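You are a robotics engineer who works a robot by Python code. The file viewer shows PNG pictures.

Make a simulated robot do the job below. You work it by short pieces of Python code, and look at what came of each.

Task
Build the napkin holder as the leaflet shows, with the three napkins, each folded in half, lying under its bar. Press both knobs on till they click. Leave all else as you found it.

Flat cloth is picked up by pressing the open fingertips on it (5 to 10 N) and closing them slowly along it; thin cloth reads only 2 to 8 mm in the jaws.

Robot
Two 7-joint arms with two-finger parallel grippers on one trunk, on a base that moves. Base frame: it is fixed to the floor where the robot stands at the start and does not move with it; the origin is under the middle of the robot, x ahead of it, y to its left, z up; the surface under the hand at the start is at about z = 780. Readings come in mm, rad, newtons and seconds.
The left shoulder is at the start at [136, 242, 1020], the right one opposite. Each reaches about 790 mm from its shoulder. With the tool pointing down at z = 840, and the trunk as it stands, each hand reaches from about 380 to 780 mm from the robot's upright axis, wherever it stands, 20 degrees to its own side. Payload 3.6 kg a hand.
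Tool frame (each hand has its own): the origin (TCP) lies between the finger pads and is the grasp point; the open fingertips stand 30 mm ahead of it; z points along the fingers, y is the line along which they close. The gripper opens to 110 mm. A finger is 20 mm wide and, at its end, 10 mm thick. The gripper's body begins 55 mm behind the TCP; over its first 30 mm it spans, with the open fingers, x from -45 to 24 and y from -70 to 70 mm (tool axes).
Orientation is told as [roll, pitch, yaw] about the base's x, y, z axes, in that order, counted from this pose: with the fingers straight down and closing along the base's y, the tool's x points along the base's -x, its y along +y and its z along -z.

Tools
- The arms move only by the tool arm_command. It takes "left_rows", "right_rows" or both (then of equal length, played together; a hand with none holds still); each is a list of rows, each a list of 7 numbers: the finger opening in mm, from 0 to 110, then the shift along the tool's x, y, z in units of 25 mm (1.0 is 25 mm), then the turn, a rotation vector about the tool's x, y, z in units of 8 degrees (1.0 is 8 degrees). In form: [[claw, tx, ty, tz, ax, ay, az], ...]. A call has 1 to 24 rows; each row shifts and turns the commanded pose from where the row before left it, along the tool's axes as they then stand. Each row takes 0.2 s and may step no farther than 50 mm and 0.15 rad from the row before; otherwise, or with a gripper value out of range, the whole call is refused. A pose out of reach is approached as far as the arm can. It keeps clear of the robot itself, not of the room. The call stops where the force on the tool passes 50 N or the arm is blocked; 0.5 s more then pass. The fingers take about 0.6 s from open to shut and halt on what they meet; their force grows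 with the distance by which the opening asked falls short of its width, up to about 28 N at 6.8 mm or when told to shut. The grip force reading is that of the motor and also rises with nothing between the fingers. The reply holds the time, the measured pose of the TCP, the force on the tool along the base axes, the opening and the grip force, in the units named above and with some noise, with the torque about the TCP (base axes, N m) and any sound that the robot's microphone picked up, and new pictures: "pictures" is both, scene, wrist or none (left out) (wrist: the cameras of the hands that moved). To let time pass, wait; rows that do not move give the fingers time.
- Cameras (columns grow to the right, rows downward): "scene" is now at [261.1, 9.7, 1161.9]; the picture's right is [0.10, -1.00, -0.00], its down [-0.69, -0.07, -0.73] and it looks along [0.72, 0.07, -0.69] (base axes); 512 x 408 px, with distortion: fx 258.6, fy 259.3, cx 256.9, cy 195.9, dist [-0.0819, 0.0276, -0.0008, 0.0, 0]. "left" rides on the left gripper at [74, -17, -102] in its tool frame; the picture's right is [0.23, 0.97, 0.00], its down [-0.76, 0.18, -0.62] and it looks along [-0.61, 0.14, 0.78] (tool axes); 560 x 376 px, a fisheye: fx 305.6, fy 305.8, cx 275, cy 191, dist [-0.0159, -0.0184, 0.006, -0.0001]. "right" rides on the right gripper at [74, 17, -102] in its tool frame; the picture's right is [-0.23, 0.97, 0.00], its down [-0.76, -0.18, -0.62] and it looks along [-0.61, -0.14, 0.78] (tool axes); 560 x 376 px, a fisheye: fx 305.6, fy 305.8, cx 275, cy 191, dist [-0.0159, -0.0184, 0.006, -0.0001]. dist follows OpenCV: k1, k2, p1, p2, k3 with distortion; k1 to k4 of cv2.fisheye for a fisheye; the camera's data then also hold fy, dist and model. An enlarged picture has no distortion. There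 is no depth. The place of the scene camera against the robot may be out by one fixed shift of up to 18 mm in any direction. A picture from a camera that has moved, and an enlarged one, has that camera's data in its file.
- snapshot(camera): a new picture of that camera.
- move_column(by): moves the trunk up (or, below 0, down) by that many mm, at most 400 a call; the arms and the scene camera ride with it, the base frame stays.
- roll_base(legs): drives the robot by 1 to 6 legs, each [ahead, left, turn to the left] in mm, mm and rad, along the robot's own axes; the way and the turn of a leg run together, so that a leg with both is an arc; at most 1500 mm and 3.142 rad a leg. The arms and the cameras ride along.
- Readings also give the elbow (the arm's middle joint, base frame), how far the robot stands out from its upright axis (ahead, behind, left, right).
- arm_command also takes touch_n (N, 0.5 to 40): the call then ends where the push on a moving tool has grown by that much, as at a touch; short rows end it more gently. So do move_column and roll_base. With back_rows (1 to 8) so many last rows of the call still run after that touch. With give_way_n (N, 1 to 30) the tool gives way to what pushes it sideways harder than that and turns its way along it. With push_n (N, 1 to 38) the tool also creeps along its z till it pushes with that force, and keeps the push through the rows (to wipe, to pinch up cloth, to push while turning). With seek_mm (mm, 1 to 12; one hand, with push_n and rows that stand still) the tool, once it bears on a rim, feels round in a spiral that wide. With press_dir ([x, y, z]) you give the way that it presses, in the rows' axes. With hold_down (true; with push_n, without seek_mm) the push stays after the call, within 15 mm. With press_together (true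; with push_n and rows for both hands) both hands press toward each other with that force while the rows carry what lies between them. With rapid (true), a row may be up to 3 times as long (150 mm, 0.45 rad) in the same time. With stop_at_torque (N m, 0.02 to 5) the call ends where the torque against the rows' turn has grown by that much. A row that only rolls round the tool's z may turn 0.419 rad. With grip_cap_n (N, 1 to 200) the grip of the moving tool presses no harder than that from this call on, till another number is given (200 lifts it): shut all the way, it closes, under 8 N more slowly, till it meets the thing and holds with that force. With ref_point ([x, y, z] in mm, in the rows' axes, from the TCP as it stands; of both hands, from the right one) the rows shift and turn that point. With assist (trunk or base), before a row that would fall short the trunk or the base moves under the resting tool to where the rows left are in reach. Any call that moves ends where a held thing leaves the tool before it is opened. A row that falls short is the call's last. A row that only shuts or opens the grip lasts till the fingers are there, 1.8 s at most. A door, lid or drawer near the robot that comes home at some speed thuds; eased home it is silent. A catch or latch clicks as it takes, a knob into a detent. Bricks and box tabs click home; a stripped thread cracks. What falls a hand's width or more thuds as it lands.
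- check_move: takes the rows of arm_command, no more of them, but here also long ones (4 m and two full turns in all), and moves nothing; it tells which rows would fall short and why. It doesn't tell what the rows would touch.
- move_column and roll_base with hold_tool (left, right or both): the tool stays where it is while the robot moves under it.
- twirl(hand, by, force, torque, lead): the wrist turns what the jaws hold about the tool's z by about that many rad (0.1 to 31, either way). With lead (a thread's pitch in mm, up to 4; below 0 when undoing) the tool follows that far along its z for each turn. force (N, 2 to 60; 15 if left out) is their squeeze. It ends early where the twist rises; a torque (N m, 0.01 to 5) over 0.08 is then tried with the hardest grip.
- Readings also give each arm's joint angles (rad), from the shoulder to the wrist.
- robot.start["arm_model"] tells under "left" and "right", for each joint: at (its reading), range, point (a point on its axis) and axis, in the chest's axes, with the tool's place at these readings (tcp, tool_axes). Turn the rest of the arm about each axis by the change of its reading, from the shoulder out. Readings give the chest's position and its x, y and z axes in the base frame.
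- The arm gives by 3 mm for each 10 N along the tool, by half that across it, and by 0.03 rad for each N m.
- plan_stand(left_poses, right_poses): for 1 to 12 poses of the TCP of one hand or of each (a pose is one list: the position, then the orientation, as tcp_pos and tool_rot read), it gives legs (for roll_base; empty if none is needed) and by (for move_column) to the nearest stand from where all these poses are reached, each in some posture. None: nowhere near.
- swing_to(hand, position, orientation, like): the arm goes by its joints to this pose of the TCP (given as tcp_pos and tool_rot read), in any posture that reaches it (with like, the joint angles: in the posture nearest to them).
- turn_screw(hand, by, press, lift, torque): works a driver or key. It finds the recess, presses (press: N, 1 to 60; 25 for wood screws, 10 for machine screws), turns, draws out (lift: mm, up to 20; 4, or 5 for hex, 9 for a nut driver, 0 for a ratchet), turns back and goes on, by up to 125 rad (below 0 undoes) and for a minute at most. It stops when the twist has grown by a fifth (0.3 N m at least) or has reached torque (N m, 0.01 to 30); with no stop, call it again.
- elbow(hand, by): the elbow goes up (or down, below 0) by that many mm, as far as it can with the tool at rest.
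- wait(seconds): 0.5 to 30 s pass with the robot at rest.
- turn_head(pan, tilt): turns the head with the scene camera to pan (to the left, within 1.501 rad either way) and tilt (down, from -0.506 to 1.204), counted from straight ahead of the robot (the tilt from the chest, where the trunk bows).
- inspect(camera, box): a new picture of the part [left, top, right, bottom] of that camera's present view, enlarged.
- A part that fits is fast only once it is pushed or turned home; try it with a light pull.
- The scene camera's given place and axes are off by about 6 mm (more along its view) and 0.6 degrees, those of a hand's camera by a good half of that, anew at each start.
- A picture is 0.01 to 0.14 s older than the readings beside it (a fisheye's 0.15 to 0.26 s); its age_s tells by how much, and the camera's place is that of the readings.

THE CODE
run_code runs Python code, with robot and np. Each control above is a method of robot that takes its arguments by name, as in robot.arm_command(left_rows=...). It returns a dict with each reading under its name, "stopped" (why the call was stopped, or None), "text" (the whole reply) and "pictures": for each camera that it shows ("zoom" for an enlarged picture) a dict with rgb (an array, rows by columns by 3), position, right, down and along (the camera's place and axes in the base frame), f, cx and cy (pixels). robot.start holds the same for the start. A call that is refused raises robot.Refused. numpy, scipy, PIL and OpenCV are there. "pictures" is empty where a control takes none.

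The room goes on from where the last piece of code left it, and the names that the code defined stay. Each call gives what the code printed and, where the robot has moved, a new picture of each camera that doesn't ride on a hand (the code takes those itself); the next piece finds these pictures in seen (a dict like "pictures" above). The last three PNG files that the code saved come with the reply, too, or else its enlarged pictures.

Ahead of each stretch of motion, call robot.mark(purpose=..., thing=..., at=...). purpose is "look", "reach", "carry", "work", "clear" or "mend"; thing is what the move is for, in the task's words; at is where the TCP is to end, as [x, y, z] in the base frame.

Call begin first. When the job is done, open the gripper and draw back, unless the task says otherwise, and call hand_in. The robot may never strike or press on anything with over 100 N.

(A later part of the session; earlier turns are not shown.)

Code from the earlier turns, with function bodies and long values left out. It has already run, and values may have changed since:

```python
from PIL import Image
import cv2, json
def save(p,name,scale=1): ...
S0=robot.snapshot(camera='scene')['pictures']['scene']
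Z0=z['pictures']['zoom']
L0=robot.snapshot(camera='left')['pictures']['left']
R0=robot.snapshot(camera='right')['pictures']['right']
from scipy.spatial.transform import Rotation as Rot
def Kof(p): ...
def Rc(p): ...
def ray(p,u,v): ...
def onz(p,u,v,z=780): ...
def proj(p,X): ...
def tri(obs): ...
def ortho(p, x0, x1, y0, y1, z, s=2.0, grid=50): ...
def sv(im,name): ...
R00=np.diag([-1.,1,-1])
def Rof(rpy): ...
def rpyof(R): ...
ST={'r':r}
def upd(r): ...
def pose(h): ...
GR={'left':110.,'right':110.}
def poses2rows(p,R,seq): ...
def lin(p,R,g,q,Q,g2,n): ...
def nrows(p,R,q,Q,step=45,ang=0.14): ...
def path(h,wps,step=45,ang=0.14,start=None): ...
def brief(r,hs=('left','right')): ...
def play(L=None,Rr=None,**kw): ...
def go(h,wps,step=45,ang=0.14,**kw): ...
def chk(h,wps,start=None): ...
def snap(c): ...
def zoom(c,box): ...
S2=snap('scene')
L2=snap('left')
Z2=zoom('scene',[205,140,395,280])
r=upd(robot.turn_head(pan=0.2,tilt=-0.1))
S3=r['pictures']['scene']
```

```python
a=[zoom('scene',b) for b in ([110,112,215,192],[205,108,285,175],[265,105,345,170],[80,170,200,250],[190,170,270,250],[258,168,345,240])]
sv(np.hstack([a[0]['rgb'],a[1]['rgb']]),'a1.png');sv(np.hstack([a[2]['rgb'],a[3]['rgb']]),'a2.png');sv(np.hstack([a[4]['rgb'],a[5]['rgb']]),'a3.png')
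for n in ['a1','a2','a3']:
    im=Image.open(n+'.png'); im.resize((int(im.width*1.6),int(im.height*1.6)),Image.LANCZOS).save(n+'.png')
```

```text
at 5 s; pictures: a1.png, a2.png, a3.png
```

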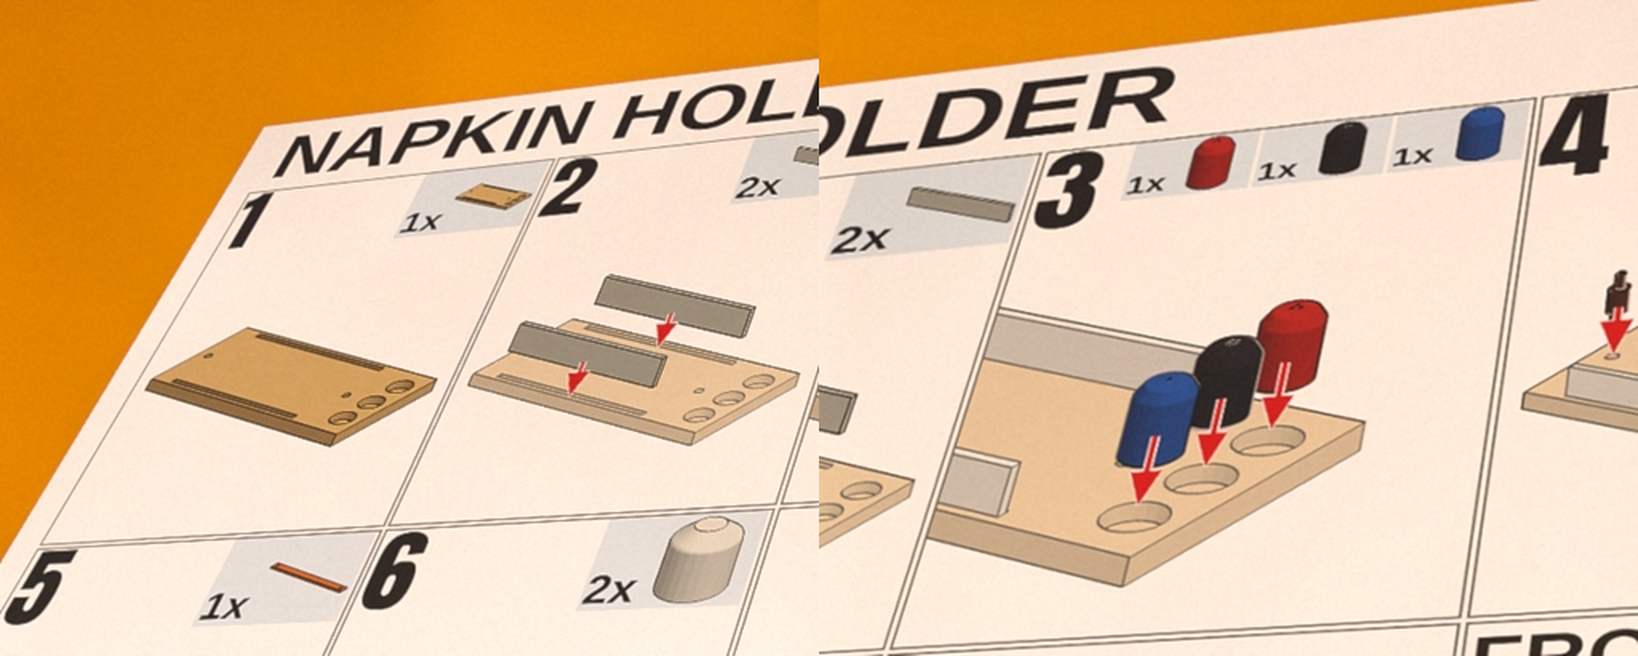

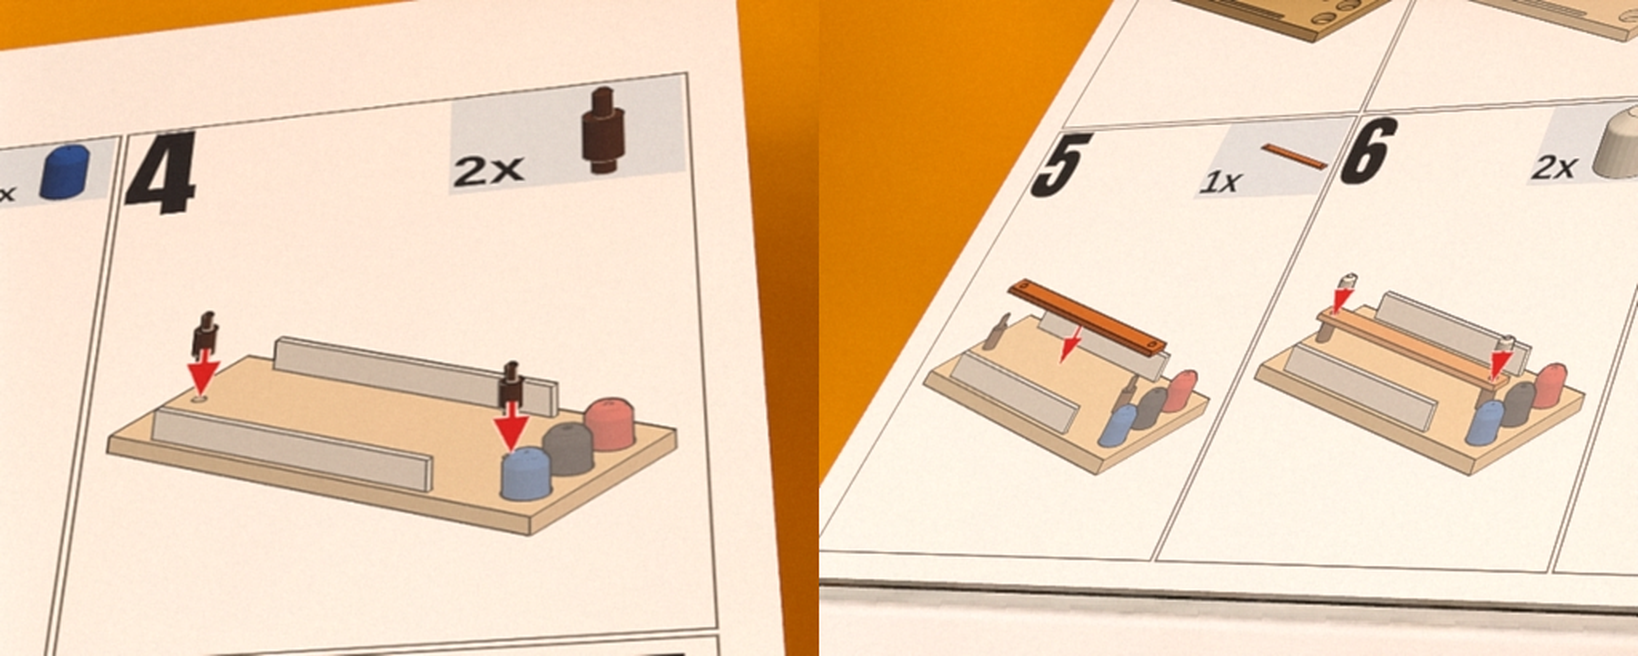

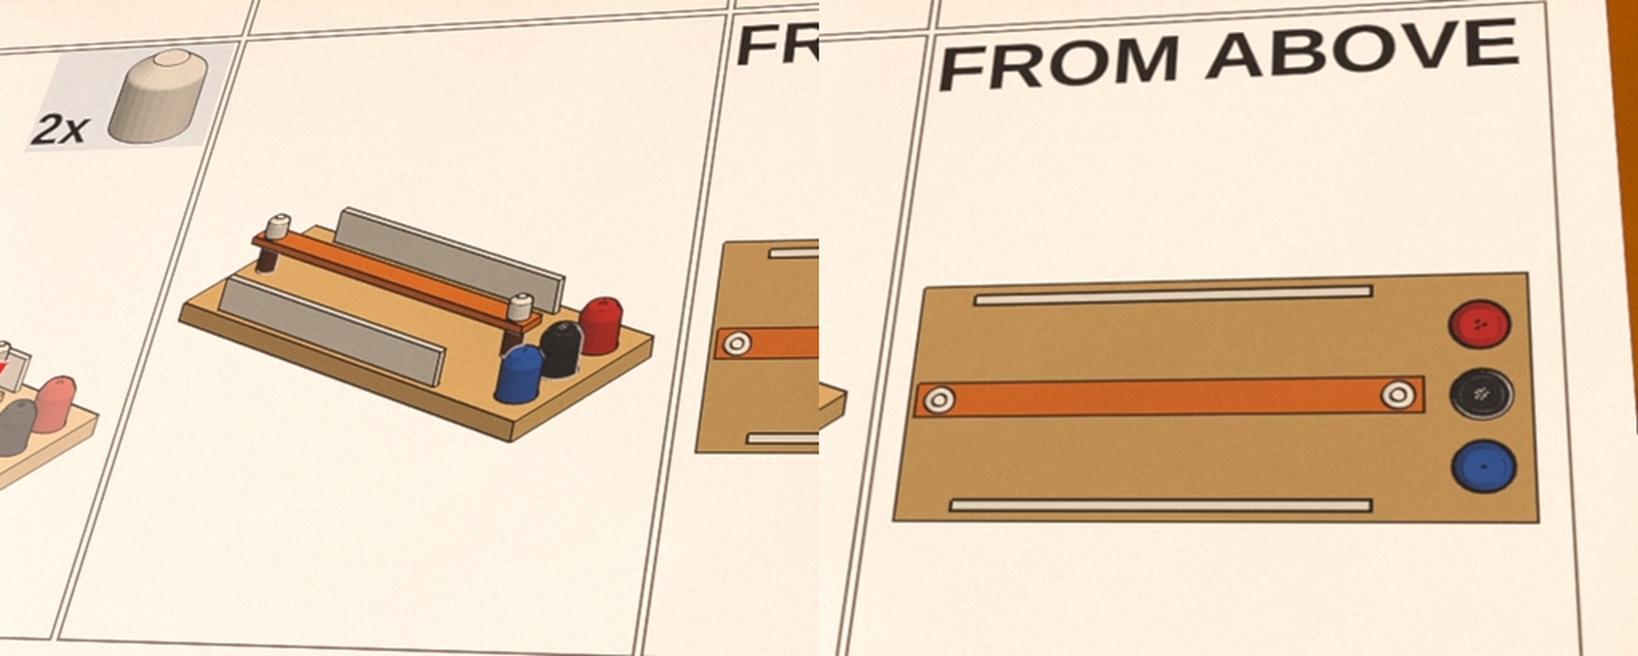

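```python
print('floor/wall line', [onz(R0,u/2,v/2,0) for u,v in [(505,221),(300,263),(100,323)]])
print('S0 baseboard bottom', onz(S0,1000/2,680/2,0), onz(S0,880/2,661/2,0))
# base corners in Z2 (picture shown x2)
for nm,(u,v) in dict(nr=(657,686),fr=(960,474),nl=(64,222),fl=(332,128),hole=(649,459),p1=(663,586),p2=(753,527),p3=(835,474),nsr=(478,518),nsl=(119,243),fsr=(741,371),fsl=(360,157)).items():
    print(nm,onz(Z2,u/2,v/2,802))
print('nr bottom',onz(Z2,650/2,731/2,780))
print(tri([(Z2,649/2,459/2),(L2,454/2,467/2),(L0,675/2,513/2),(R0,1104/2,356/2)]))
print(tri([(Z2,663/2,586/2),(L2,395/2,398/2),(L0,646/2,460/2),(R0,1089/2,313/2)]))
print(S2['position'],S3['position'])
def onx(p,u,v,x):
    d=ray(p,u,v); o=np.array(p['position'],float); return o+d*(x-o[0])/d[0]
for x in (600,650,700,750,800,830): print(x,onx(S3,45,259,x),onx(S3,364,279,x),onx(S2,277,19,x),onx(S2,370,38,x),onx(S3,322,284,x))
```

```text
floor/wall line [array([ 745.3, -390.8,    0. ]), array([ 714.6, -860. ,    0. ]), array([  679.6, -1559.4,     0. ])]
S0 baseboard bottom [ 690.9 -992.7    0. ] [ 710.5 -747.9    0. ]
nr [549.8 238.2 802. ]
fr [743.  222.5 802. ]
nl [577.1 653.9 802. ]
fl [770.1 641.9 802. ]
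hole [651.7 315.8 802. ]
p1 [592.6 266.3 802. ]
p2 [647.9 262.1 802. ]
p3 [703.  257.6 802. ]
nsr [568.  339.2 802. ]
nsl [586.7 615.1 802. ]
fsr [737.7 326.1 802. ]
fsl [755.7 601.8 802. ]
nr bottom [548.9 236.5 780. ]
(array([652.3, 312. , 798.5]), array([5. , 5.9, 4.5, 5.1]))
(array([591.3, 261.3, 798.8]), array([6.1, 5.8, 3.9, 5.2]))
[ 232.4   81.3 1179.2] [ 269.9   22.  1259.2]
600 [ 600.   438.7 1197.3] [ 600.   -41.8 1190.7] [ 600.   449.1 1185.8] [ 600.   274.6 1164.7] [ 600.     7.7 1183.3]
650 [ 650.   501.8 1188. ] [ 650.   -51.4 1180.3] [ 650.   499.1 1186.7] [ 650.   300.9 1162.7] [ 650.     5.5 1171.8]
700 [ 700.   564.9 1178.6] [ 700.   -61.1 1169.9] [ 700.   549.2 1187.6] [ 700.   327.2 1160.8] [ 700.     3.4 1160.3]
750 [ 750.   628.1 1169.2] [ 750.   -70.7 1159.5] [ 750.   599.2 1188.5] [ 750.   353.5 1158.8] [ 750.     1.2 1148.8]
800 [ 800.   691.2 1159.9] [ 800.   -80.4 1149.2] [ 800.   649.2 1189.4] [ 800.   379.8 1156.8] [ 800.    -1.  1137.3]
830 [ 830.   729.  1154.3] [ 830.   -86.2 1142.9] [ 830.   679.2 1189.9] [ 830.   395.5 1155.7] [ 830.    -2.3 1130.4]
at 5 s; pictures: none, as the robot has not moved
```

```python
AM=robot.start['arm_model']
def fk_chest(h,q):
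    m=AM[h]; T=np.eye(4); pts=[];axs=[]
    for i in range(7):
        a=np.array(m['axis'][i],float);a/=np.linalg.norm(a);p=np.array(m['point'][i],float)
        pts.append(T[:3,:3]@p+T[:3,3]);axs.append(T[:3,:3]@a)
        Rm=cv2.Rodrigues(a*(q[i]-m['at'][i]))[0];M=np.eye(4);M[:3,:3]=Rm;M[:3,3]=p-Rm@p;T=T@M
    Rt=np.array(m['tool_axes'],float).T;U,_,Vt=np.linalg.svd(Rt);Rt=U@Vt
    return T[:3,:3]@np.array(m['tcp'])+T[:3,3],T[:3,:3]@Rt,np.array(pts),np.array(axs)
def chest(r=None):
    r=r or ST['r']; C=np.array(r['chest axes'],float).T;U,_,Vt=np.linalg.svd(C); return np.array(r['chest position'],float),U@Vt
def fk(h,q,ch=None):
    c,C=ch or chest(); p,R,pts,axs=fk_chest(h,q); return c+C@p,C@R,c+pts@C.T,axs@C.T
for h in ('left','right'):
    p,R,pts,axs=fk(h,ST['r'][h+'_joint angles']); print(p,rpyof(R).round(3).tolist(),pose(h)[0]); print(pts)
    print(np.linalg.norm(pts[3]-pts[1]),np.linalg.norm(pts[5]-pts[3]))
def ik(h,p,R,q0,ch=None,it=80,null=0.3):
    rg=np.array(AM[h]['range']);q=np.array(q0,float);mid=rg.mean(1);hw=(rg[:,1]-rg[:,0])/2
    for k in range(it):
        pp,RR,pts,axs=fk(h,q,ch)
        e=np.r_[(p-pp)/300,cv2.Rodrigues(R@RR.T)[0][:,0]]
        J=np.vstack([np.cross(axs,pp-pts).T/300,axs.T])
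        Ji=J.T@np.linalg.inv(J@J.T+1e-3*np.eye(6))
        x=(q-mid)/hw
        dq=Ji@e+(null if k<it-15 else 0)*(np.eye(7)-Ji@J)@(-x**5/hw)
        dq*=min(1,0.3/(np.abs(dq).max()+1e-9)); q=np.clip(q+dq,rg[:,0],rg[:,1])
        if null==0 and np.abs(e).max()<1e-4: break
    pp,RR,pts,axs=fk(h,q,ch)
    return q,np.linalg.norm(pp-p),np.linalg.norm(cv2.Rodrigues(R@RR.T)[0]),pts
# gripper body size from hand picture
pL,RL=np.array(robot.start['left_tcp_pos']),Rof(robot.start['left_tool_rot'])
def intool(p,u,v,pt,Rt,ax,val):
    d=Rt.T@ray(p,u,v);o=Rt.T@(p['position']-pt);return o+d*(val-o[ax])/d[ax]
for u,v in [(150,430),(910,540),(95,545),(950,640),(35,720),(975,740)]: print(intool(L0,u/2,v/2,pL,RL,0,24))
print('table corner',onz(Z0,441,131),onz(S0,780/2,363/2),onz(S0,400/2,323/2))
hp=np.pi/2
for nm,ps in dict(far=[[747,464,840,0,0,-hp-.065]],near=[[577,477,840,0,0,-hp-.065]],rack=[[705,-30,840,0,0,-hp-.065]],both=[[747,464,840,0,0,-hp-.065],[705,-30,840,0,0,-hp-.065]]).items():
    for h in ('left','right'):
        rr=robot.plan_stand(**{h+'_poses':ps}); print(nm,h,rr['text'])
```

```text
[ 370.2  317.2 1020. ] [0.002, -0.002, 0.005] [ 370.8  317.1 1019.3]
[[ 135.8  173.7 1020.9]
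 [ 135.8  241.8 1020.9]
 [ 149.2  331.5 1043.9]
 [ 203.3  533.3 1113.8]
 [ 268.7  475.5 1155.4]
 [ 369.7  316.9 1209.9]
 [ 369.9  317.  1154.9]]
313.3207297538617 289.431063876801
[ 360.3 -202.5 1046.6] [-0.002, 0.004, -0.008] [ 361.1 -202.5 1045.9]
[[ 135.8 -173.6 1020.9]
 [ 135.8 -241.7 1020.9]
 [ 188.1 -314.6 1047.4]
 [ 324.9 -467.7 1127.5]
 [ 351.3 -387.5 1174.6]
 [ 361.  -202.  1236.6]
 [ 360.8 -202.1 1181.7]]
313.3836444248833 289.4729874068297
[ 24.  -52.2 -59. ]
[ 24.   47.9 -57.9]
[ 24.  -51.2 -75.7]
[ 24.  48. -75.]
[ 24.  -50.  -95.5]
[ 24.   46.6 -89.9]
table corner [ 738.2 -256.1  780. ] [ 740.  -254.3  780. ] [771.7 203.7 780. ]
far left legs: [[150.0, 225.0, 0.0], [0.0, 0.0, -0.262]]
by: 100.0
far right legs: [[75.0, 300.0, 0.0], [0.0, 0.0, 1.047]]
by: 100.0
near left legs: []
by: -100.0
near right legs: [[150.0, 300.0, 0.0], [0.0, 0.0, 0.262]]
by: 100.0
rack left legs: [[0.0, 0.0, -0.524]]
by: 0.0
rack right legs: [[0.0, 0.0, 0.524]]
by: 0.0
both left legs: [[75.0, 225.0, 0.0], [0.0, 0.0, -1.047]]
by: 100.0
both right legs: [[75.0, 300.0, 0.0], [0.0, 0.0, 1.047]]
by: 100.0
at 5 s; pictures: scene
```

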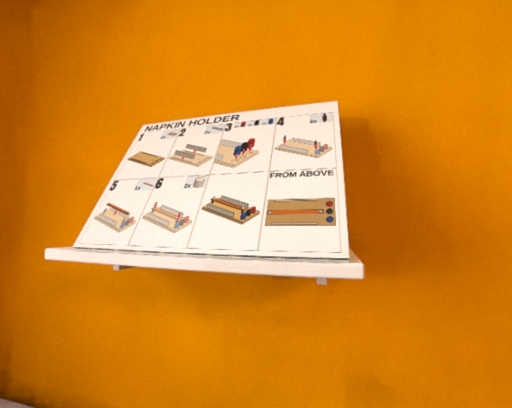

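```python
robot.mark(purpose='look',thing='napkins and table edge',at=[371,317,1019])
r=upd(robot.turn_head(pan=0.0,tilt=1.2))
S4=r['pictures']['scene'];save(S4,'s4.png',2); print(S4['position'],S4['along'].tolist())
sv(ortho(S4,0,800,-400,600,780,1.2),'o1.png')
```

```text
[ 225.7   -0.1 1125.8] [0.3609, -0.0005, -0.9326]
at 7 s; pictures: scene, s4.png, o1.png
```

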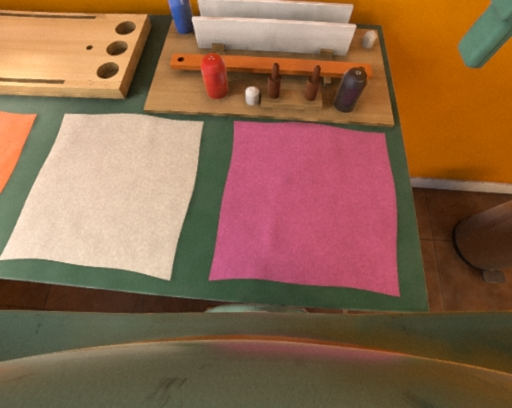

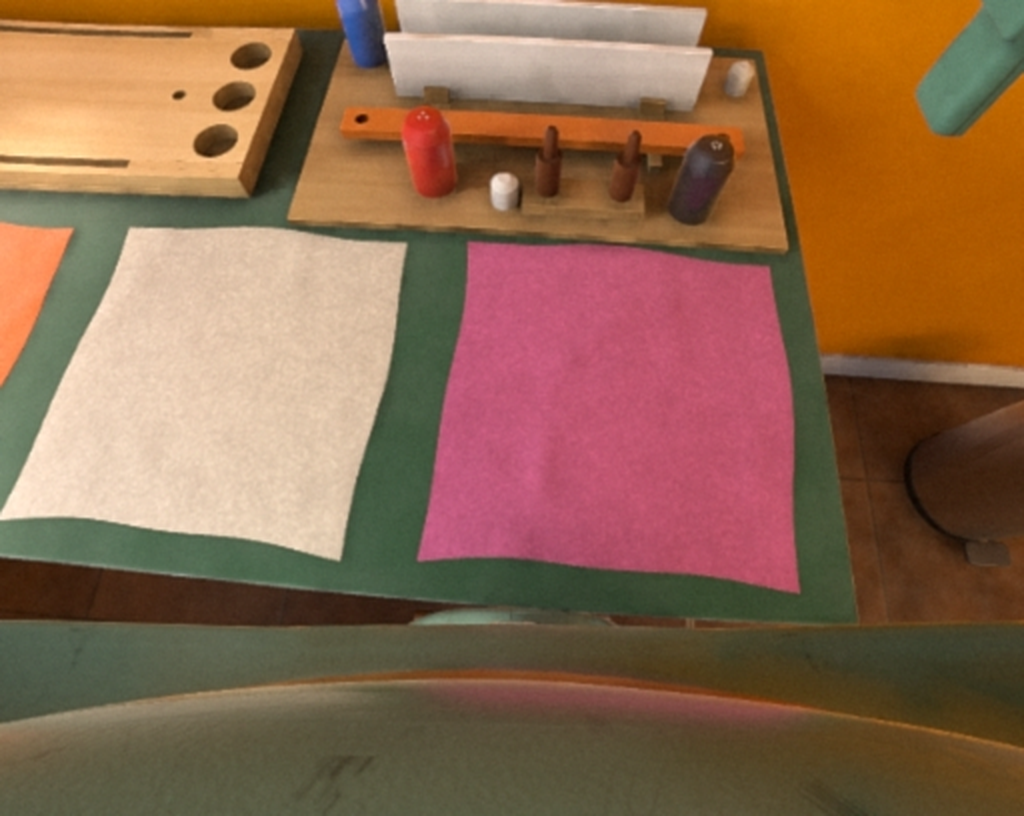

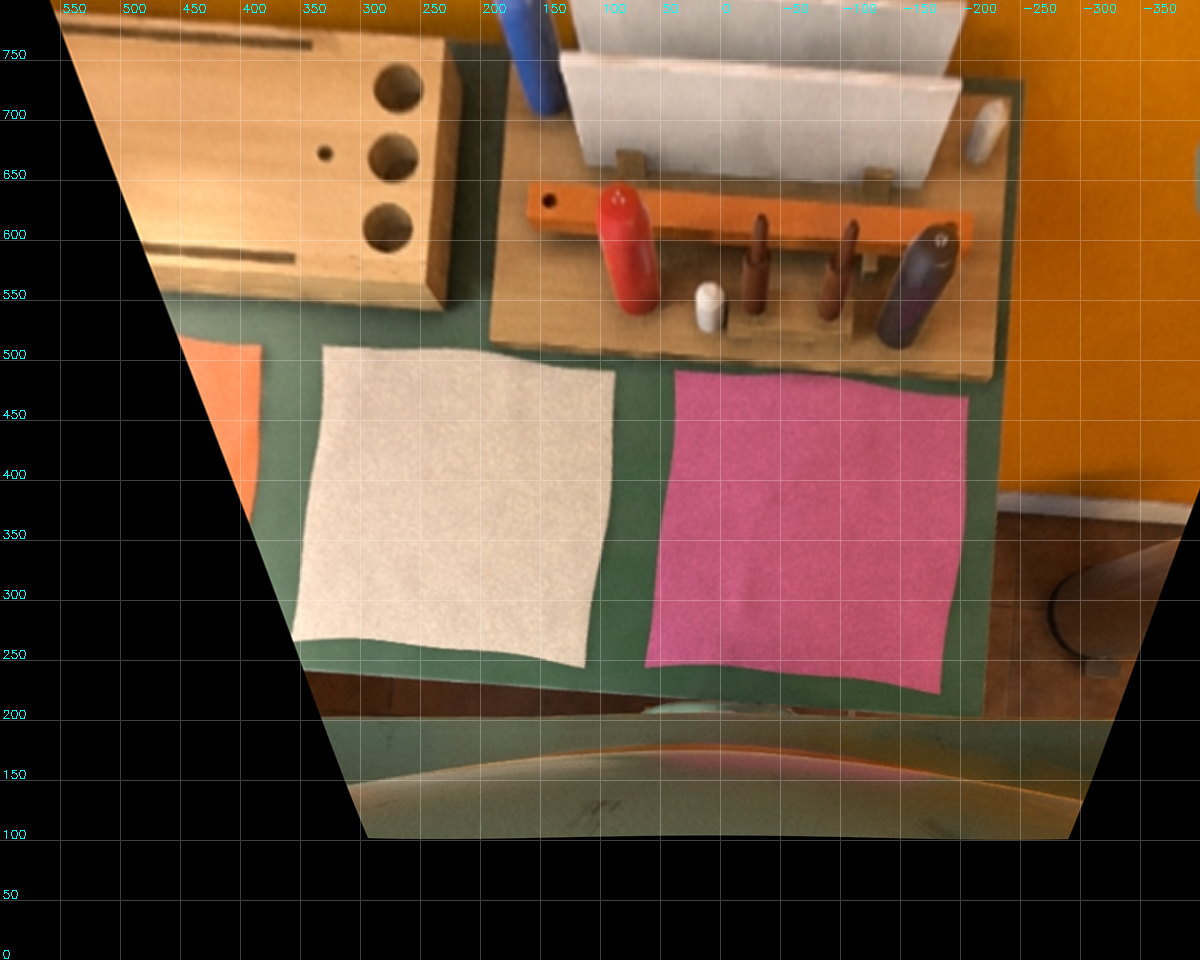

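```python
Z4a=zoom('scene',[190,270,330,340]); save(Z4a,'a1.png',2)
Z4b=zoom('scene',[140,0,280,115]); save(Z4b,'a2.png',2)
Z4c=zoom('scene',[255,0,400,130]); save(Z4c,'a3.png',2)
Z4d=zoom('scene',[20,0,160,110])
```

```text
at 7 s; pictures: a1.png, a2.png, a3.png
```

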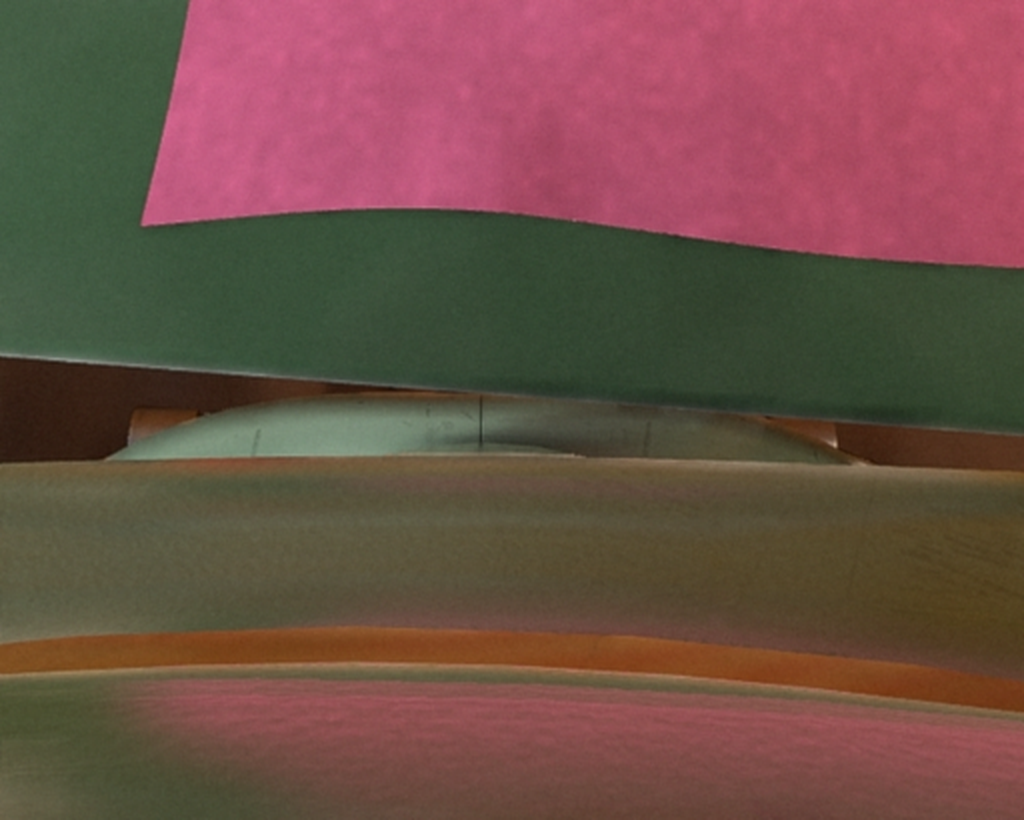

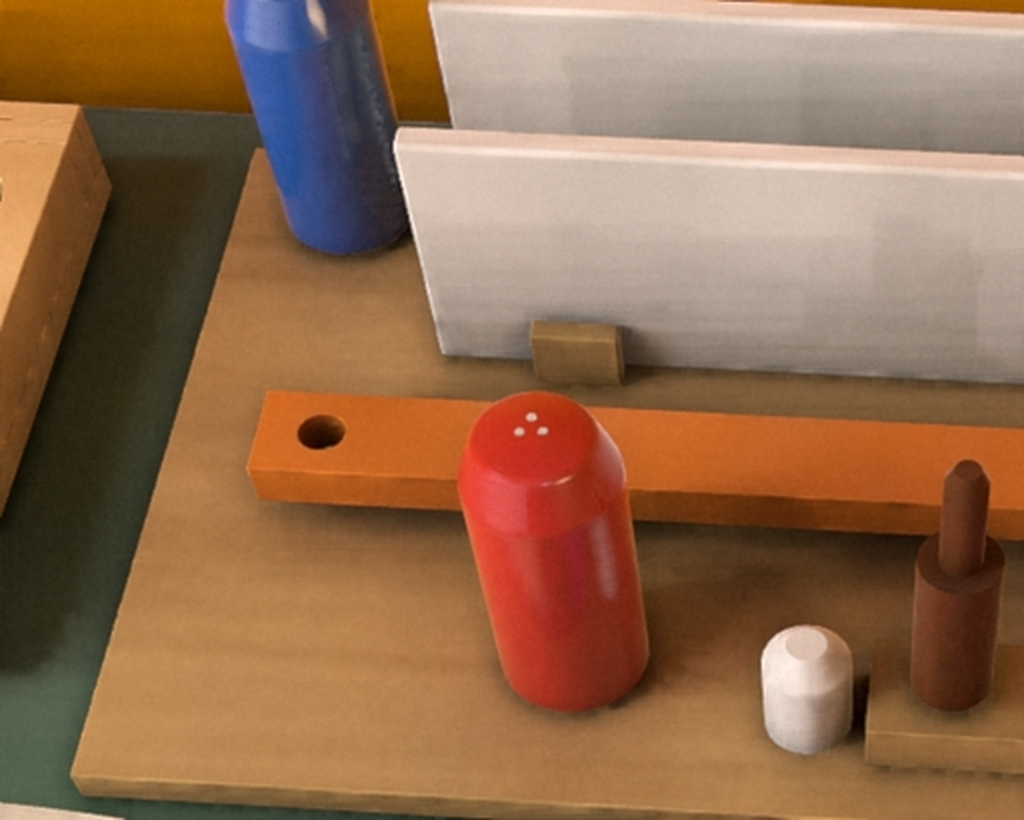

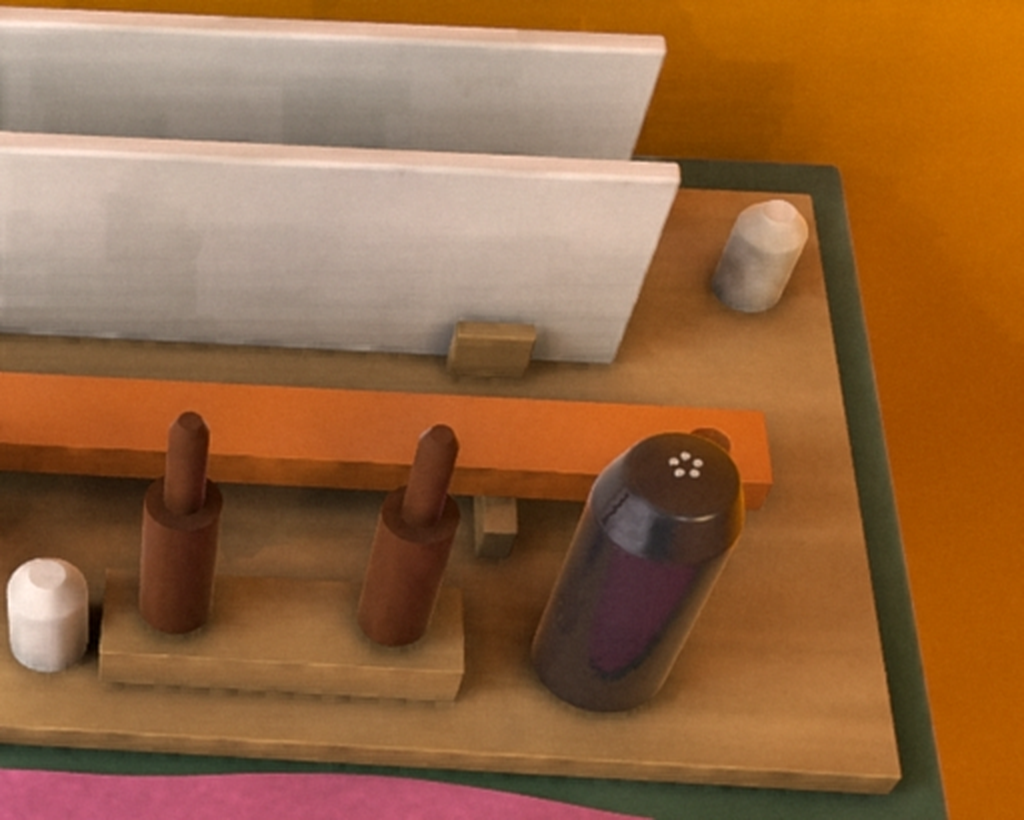

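```python
np.set_printoptions(precision=2,suppress=True,linewidth=160)
for p,rpy in [([330,-450,950],[0,0,0.8]),([400,-420,950],[0,0,0.8]),([400,-400,900],[0.4,0.5,0.0]),([350,-420,900],[0.5,0.6,0.0]),([300,-420,880],[0.6,0.7,0.0]),([300,-420,900],[0.4,0.4,0.0]),([250,-450,900],[0.4,0.3,-0.3]),([400,-400,950],[0.3,0.6,0.0])]:
    print(p,rpy,chk('right',[(p,rpy)]))
    q,e,ea,pts=ik('right',np.array(p,float),Rof(rpy),ST['r']['right_joint angles']); print('   ',q,round(e,1),round(ea,3),pts[3])
    R=Rof(rpy); print('    cam',p+R@[74,17,-102],R@[-.61,-.14,.78])
```

```text
[330, -450, 950] [0, 0, 0.8] right hand would fall short: row 1 (row 1: joint 7 at its end (1 is at the shoulder); short by 186.0 mm and 0.576 rad; another posture of the arm reaches the last pose; with assist the robot looks for a place from which the rows are in reach)
    [ 1.    2.22 -0.57  2.26 -1.58  1.68 -3.  ] 0.4 1.183 [  46.96 -500.49 1173.72]
    cam [ 266.25 -491.24 1052.  ] [ 0.53  0.34 -0.78]
[400, -420, 950] [0, 0, 0.8] right hand would fall short: row 1 (row 1: joint 7 at its end (1 is at the shoulder); short by 167.0 mm and 0.559 rad; another posture of the arm reaches the last pose; with assist the robot looks for a place from which the rows are in reach)
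    [ 2.4   1.56 -1.65  2.14 -2.3   2.48 -3.  ] 0.7 1.283 [ 165.6  -553.36 1034.69]
    cam [ 336.25 -461.24 1052.  ] [ 0.53  0.34 -0.78]
[400, -400, 900] [0.4, 0.5, 0.0] right hand would fall short: row 1 (row 1: joint 7 at its end (1 is at the shoulder); short by 109.0 mm and 0.279 rad; another posture of the arm reaches the last pose; with assist the robot looks for a place from which the rows are in reach)
    [ 2.46  1.42 -2.09  1.8  -1.81  2.38 -3.  ] 0.2 0.484 [ 203.65 -546.59 1046.25]
    cam [ 383.27 -424.06 1023.73] [ 0.16  0.17 -0.97]
[350, -420, 900] [0.5, 0.6, 0.0] right hand would fall short: row 1 (row 1: joint 7 at its end (1 is at the shoulder); short by 119.0 mm and 0.349 rad; another posture of the arm reaches the last pose; with assist the robot looks for a place from which the rows are in reach)
    [ 1.47  1.6  -1.09  1.84 -1.91  2.59 -3.  ] 0.4 0.626 [ 157.89 -554.27 1025.53]
    cam [ 344.07 -453.98 1022.39] [ 0.08  0.25 -0.96]
[300, -420, 880] [0.6, 0.7, 0.0] right hand would fall short: row 1 (row 1: joint 7 at its end (1 is at the shoulder); short by 118.0 mm and 0.384 rad; another posture of the arm reaches the last pose; with assist the robot looks for a place from which the rows are in reach)
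    [ 1.03  1.79 -0.91  1.93 -1.58  2.3  -3.  ] 0.3 0.564 [ 120.36 -551.27 1067.18]
    cam [ 303.82 -463.56  999.4 ] [ 0.    0.32 -0.95]
[300, -420, 900] [0.4, 0.4, 0.0] right hand would fall short: row 1 (row 1: joint 7 at its end (1 is at the shoulder); short by 120.0 mm and 0.262 rad; another posture of the arm reaches the last pose; with assist the robot looks for a place from which the rows are in reach)
    [ 1.1   1.94 -0.83  2.12 -1.56  2.06 -3.  ] 0.2 0.506 [  85.21 -540.27 1101.6 ]
    cam [ 271.   -444.06 1021.45] [ 0.26  0.17 -0.95]
[250, -450, 900] [0.4, 0.3, -0.3] right hand would fall short: row 1 (row 1: joint 7 at its end (1 is at the shoulder); short by 112.0 mm and 0.227 rad; another posture of the arm reaches the last pose; with assist the robot looks for a place from which the rows are in reach)
    [ 1.54  2.19 -1.23  2.18 -1.57  2.   -3.  ] 0.2 0.432 [ -10.24 -511.06 1086.75]
    cam [ 203.74 -460.88 1017.95] [ 0.39  0.06 -0.92]
[400, -400, 950] [0.3, 0.6, 0.0] right hand would fall short: row 1 (row 1: joint 7 at its end (1 is at the shoulder); short by 109.0 mm and 0.314 rad; another posture of the arm reaches the last pose; with assist the robot looks for a place from which the rows are in reach)
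    [ 2.94  1.2  -2.57  1.74 -1.7   2.46 -3.  ] 15.8 0.555 [ 221.15 -526.91 1118.76]
    cam [ 396.78 -413.9  1076.35] [ 0.06  0.1  -0.99]
at 7 s; pictures: scene
```

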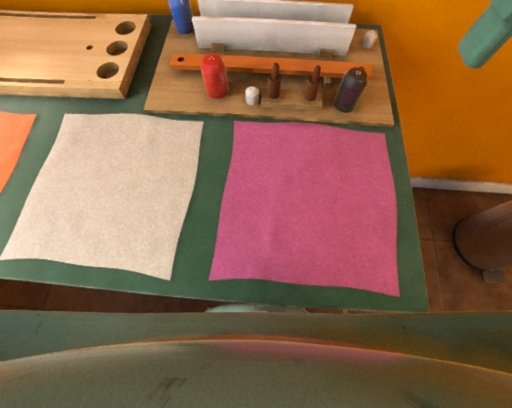

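```python
YA=-0.066
wR=[([330,-440,1030],[0,0,-1.55],60,12),([330,-440,1030],[0,0,-3.1],60,12)]
wR=[([345,-330,1040],[0,0,-1.55],85,12),([330,-440,1030],[0,0,-3.1],60,12)]
wL=[([440,250,1000],[0,0,hp+YA],40,24)]
cL,cR=chk('left',wL),chk('right',wR);print(cL,cR)
if 'short' not in cL+cR:
    robot.mark(purpose='look',thing='gap between robot and table',at=[330,-440,1030])
    r=play(path('left',wL),path('right',wR))
    R5=snap('right');L5=snap('left');save(R5,'a1.png',2);save(L5,'a2.png',2)
    print(r['left_joint angles'],r['right_joint angles'])
```

```text
every row is in reach right hand would fall short: row 16, 17, 18, 19, 20, 21, 22, 23, 24 (row 16: joint 1, 6 at its end (1 is at the shoulder); short by 5.0 mm and 0.052 rad; another posture of the arm reaches the last pose; with assist the robot looks for a place from which the rows are in reach)
at 7 s; pictures: scene
```

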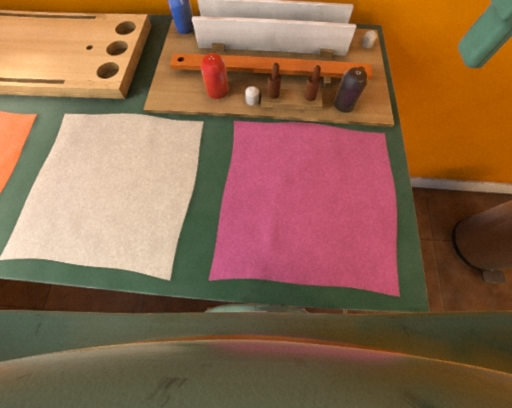

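```python
ok=None
for tgt in ([330,-420,950],[330,-420,920],[350,-400,920],[350,-400,900]):
    mid=(pose('right')[0]+tgt)/2
    wR=[(mid,[0,0,-1.55],85,12),(tgt,[0,0,-3.1],60,12)]
    c=chk('right',wR);print(tgt,c)
    if 'short' not in c: ok=tgt;break
if ok:
    robot.mark(purpose='look',thing='gap between robot and table',at=ok)
    r=play(path('left',wL),path('right',wR))
    R5=snap('right');L5=snap('left');save(R5,'a1.png',2);save(L5,'a2.png',2)
    print(r['left_joint angles'],r['right_joint angles'])
```

```text
[330, -420, 950] every row is in reach
t 12.8 stopped: None
  left [ 439.4  250.1 1000.8] [0.003, 0.002, 1.506] F [-0.2  0.4  0. ] T [-0.05, -0.03, 0.0] w 40.0 ff 0.0
  right [ 328.8 -419.3  950.6] [0.001, -0.002, -3.101] F [-0.2 -0.1  0. ] T [0.01, -0.03, 0.0] w 59.9 ff 0.0
  > left joints allow a turn about the tool's z of: [1.745, -4.538]
  > right joints allow a turn about the tool's z of: [3.665, -2.618]
[2.498, 1.016, -1.669, 2.105, -1.861, 2.196, -1.288] [2.189, 1.763, -1.33, 2.34, -2.304, 2.613, -0.473]
at 13 s; pictures: scene, a1.png, a2.png
```

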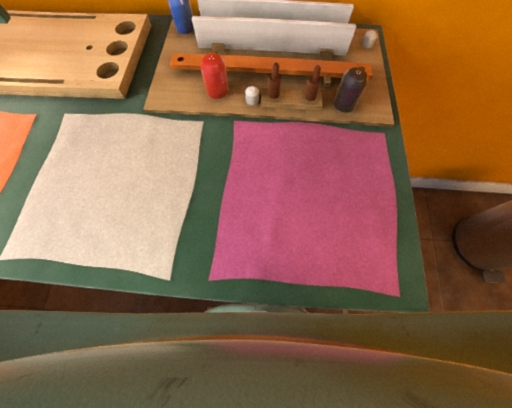

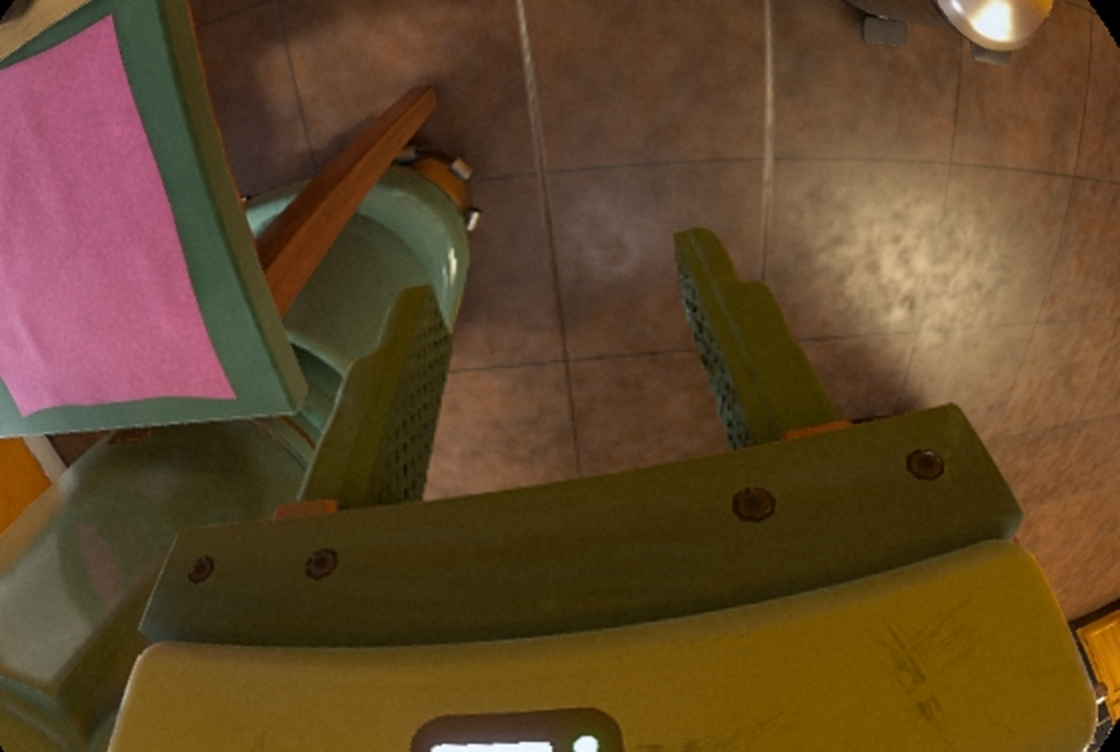

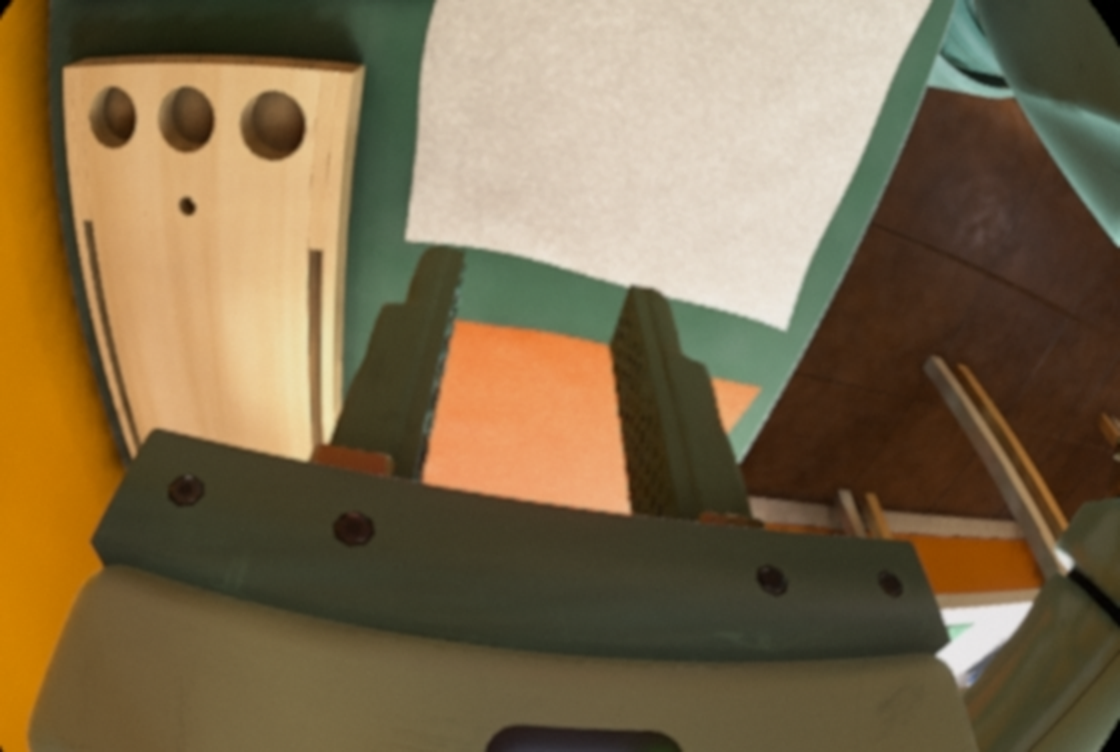

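```python
print('leg foot',onz(R5,432/2,87/2,0),onz(R5,437/2,104/2,0),onz(R5,415/2,92/2,0))
for z in (50,100,150,200): print('wheel',z,onz(R5,425/2,150/2,z),onz(R5,475/2,215/2,z),onz(R5,390/2,167/2,z),onz(R5,250/2,203/2,z),onz(R5,468/2,260/2,z))
def ony(p,u,v,y):
    d=ray(p,u,v); o=np.array(p['position'],float); return o+d*(y-o[1])/d[1]
for u,v in [(0,575),(50,480),(108,435),(130,432),(300,352)]:
    print((u,v),ony(R5,u/2,v/2,0),ony(R5,u/2,v/2,-50))
print('left legs',onz(L5,930/2,360/2,0),onz(L5,963/2,368/2,0),onz(L5,845/2,492/2,0),onz(L5,870/2,497/2,0))
for u,v in [(1015,100),(1060,170),(1118,245),(975,0)]:
    print((u,v),ony(L5,u/2,v/2,200),ony(L5,u/2,v/2,240))
Z5=zoom('right',[0,60,250,330]); save(Z5,'a1.png',2)
sv(ortho(L5,500,820,180,700,802,2.5),'a2.png')
```

```text
leg foot [ 250.76 -200.01    0.  ] [ 218.26 -200.79    0.  ] [ 249.58 -168.76    0.  ]
wheel 50 [ 152.46 -170.88   50.  ] [  14.15 -225.38   50.  ] [ 137.67 -102.09   50.  ] [147.24 188.56  50.  ] [ -71.02 -190.44   50.  ]
wheel 100 [ 165.02 -183.99  100.  ] [  33.62 -235.77  100.  ] [ 150.97 -118.63  100.  ] [160.07 157.5  100.  ] [ -47.29 -202.57  100.  ]
wheel 150 [ 177.59 -197.1   150.  ] [  53.09 -246.16  150.  ] [ 164.27 -135.18  150.  ] [172.89 126.44 150.  ] [ -23.57 -214.71  150.  ]
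wheel 200 [ 190.15 -210.22  200.  ] [  72.56 -256.55  200.  ] [ 177.57 -151.73  200.  ] [185.72  95.38 200.  ] [   0.15 -226.85  200.  ]
(0, 575) [202.98   0.   920.3 ] [226.17 -50.   935.42]
(50, 480) [204.8    0.   826.31] [227.79 -50.   852.27]
(108, 435) [179.78   0.   747.25] [205.66 -50.   782.33]
(130, 432) [161.46  -0.   723.53] [189.44 -50.   761.34]
(300, 352) [  6.56   0.   392.64] [ 52.41 -50.   468.62]
left legs [-660.03  809.74    0.  ] [-796.27  812.24    0.  ] [-648.15 1318.84    0.  ] [-758.88 1334.59    0.  ]
(1015, 100) [ 782.36  200.   1460.97] [1335.76  240.   2060.43]
(1060, 170) [-960.19  200.   -138.71] [-3323.18   240.   -2216.56]
(1118, 245) [110.94 200.   875.46] [-459.36  240.    494.97]
(975, 0) [ 535.29  200.   1214.45] [ 675.18  240.   1401.3 ]
at 13 s; pictures: a1.png, a2.png
```

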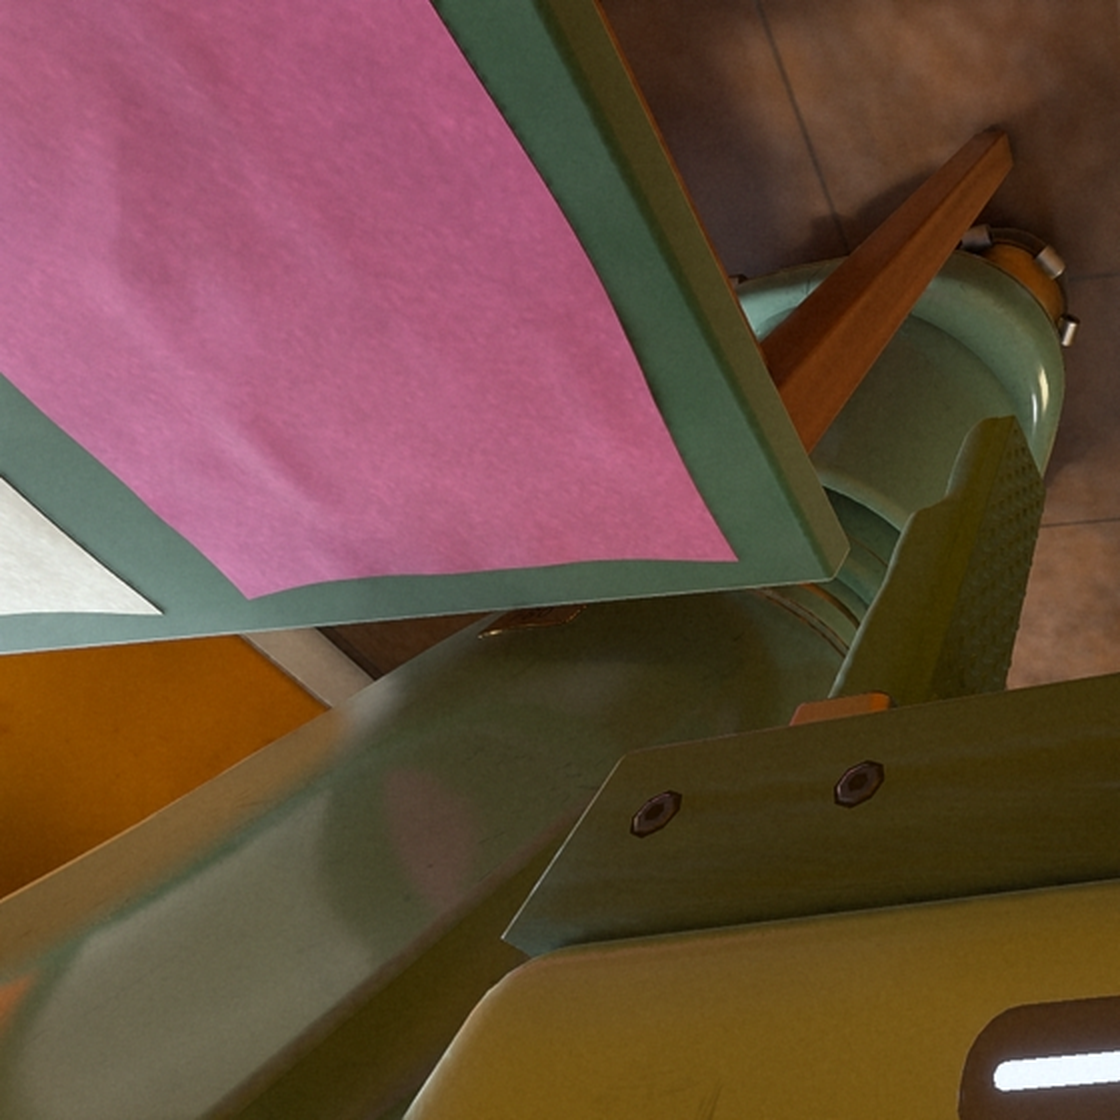

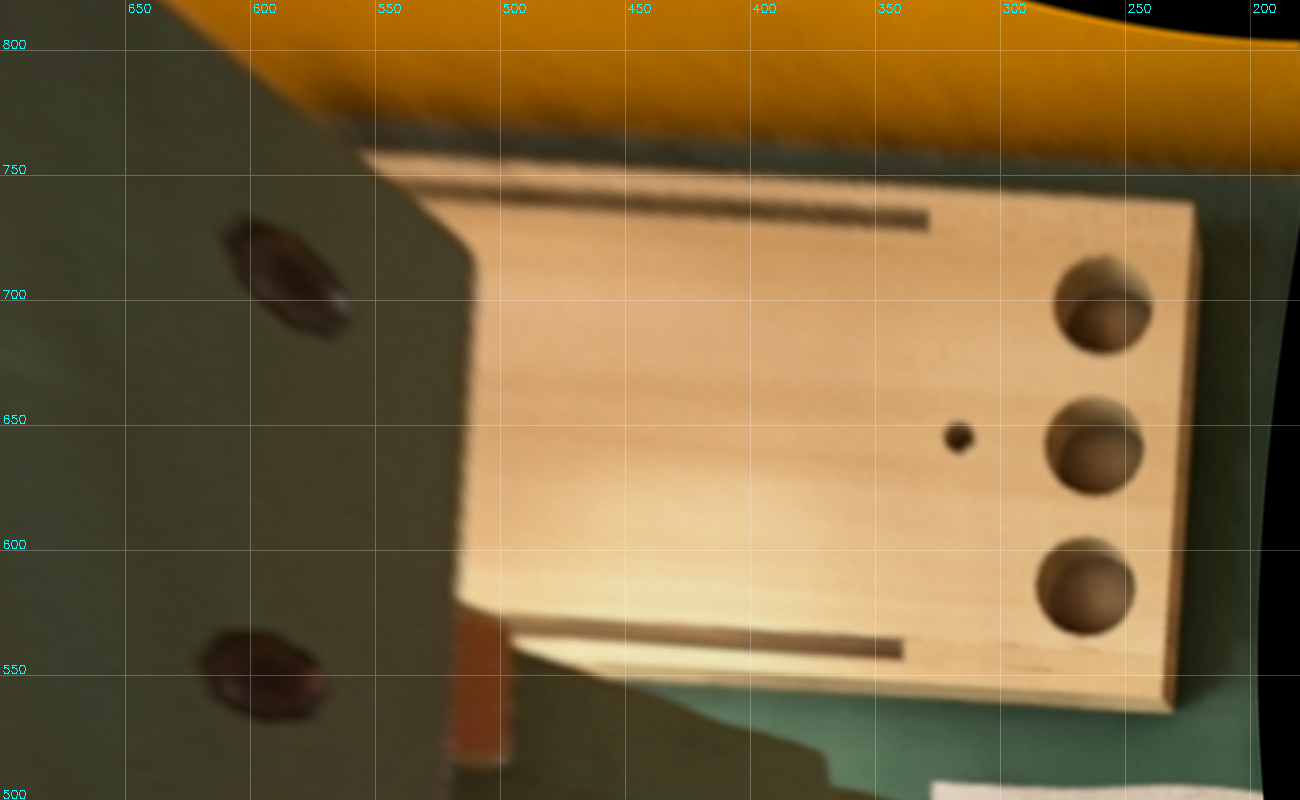

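```python
Z5L=zoom('left',[20,15,200,235])
robot.mark(purpose='look',thing='room to the left',at=[439,250,1001])
r=upd(robot.turn_head(pan=1.5,tilt=0.45))
S5=r['pictures']['scene'];save(S5,'a1.png',2); print(S5['position'])
save(zoom('left',[400,220,560,376]),'a2.png')
print(onz(L5,490,300,790),onz(L5,515,295,790),onz(L5,480,320,790))
```

```text
[ 169.8  112.9 1195.4]
[-233.35  702.87  790.  ] [-351.61  693.55  790.  ] [-298.71  822.06  790.  ]
at 15 s; pictures: scene, a1.png, a2.png
```

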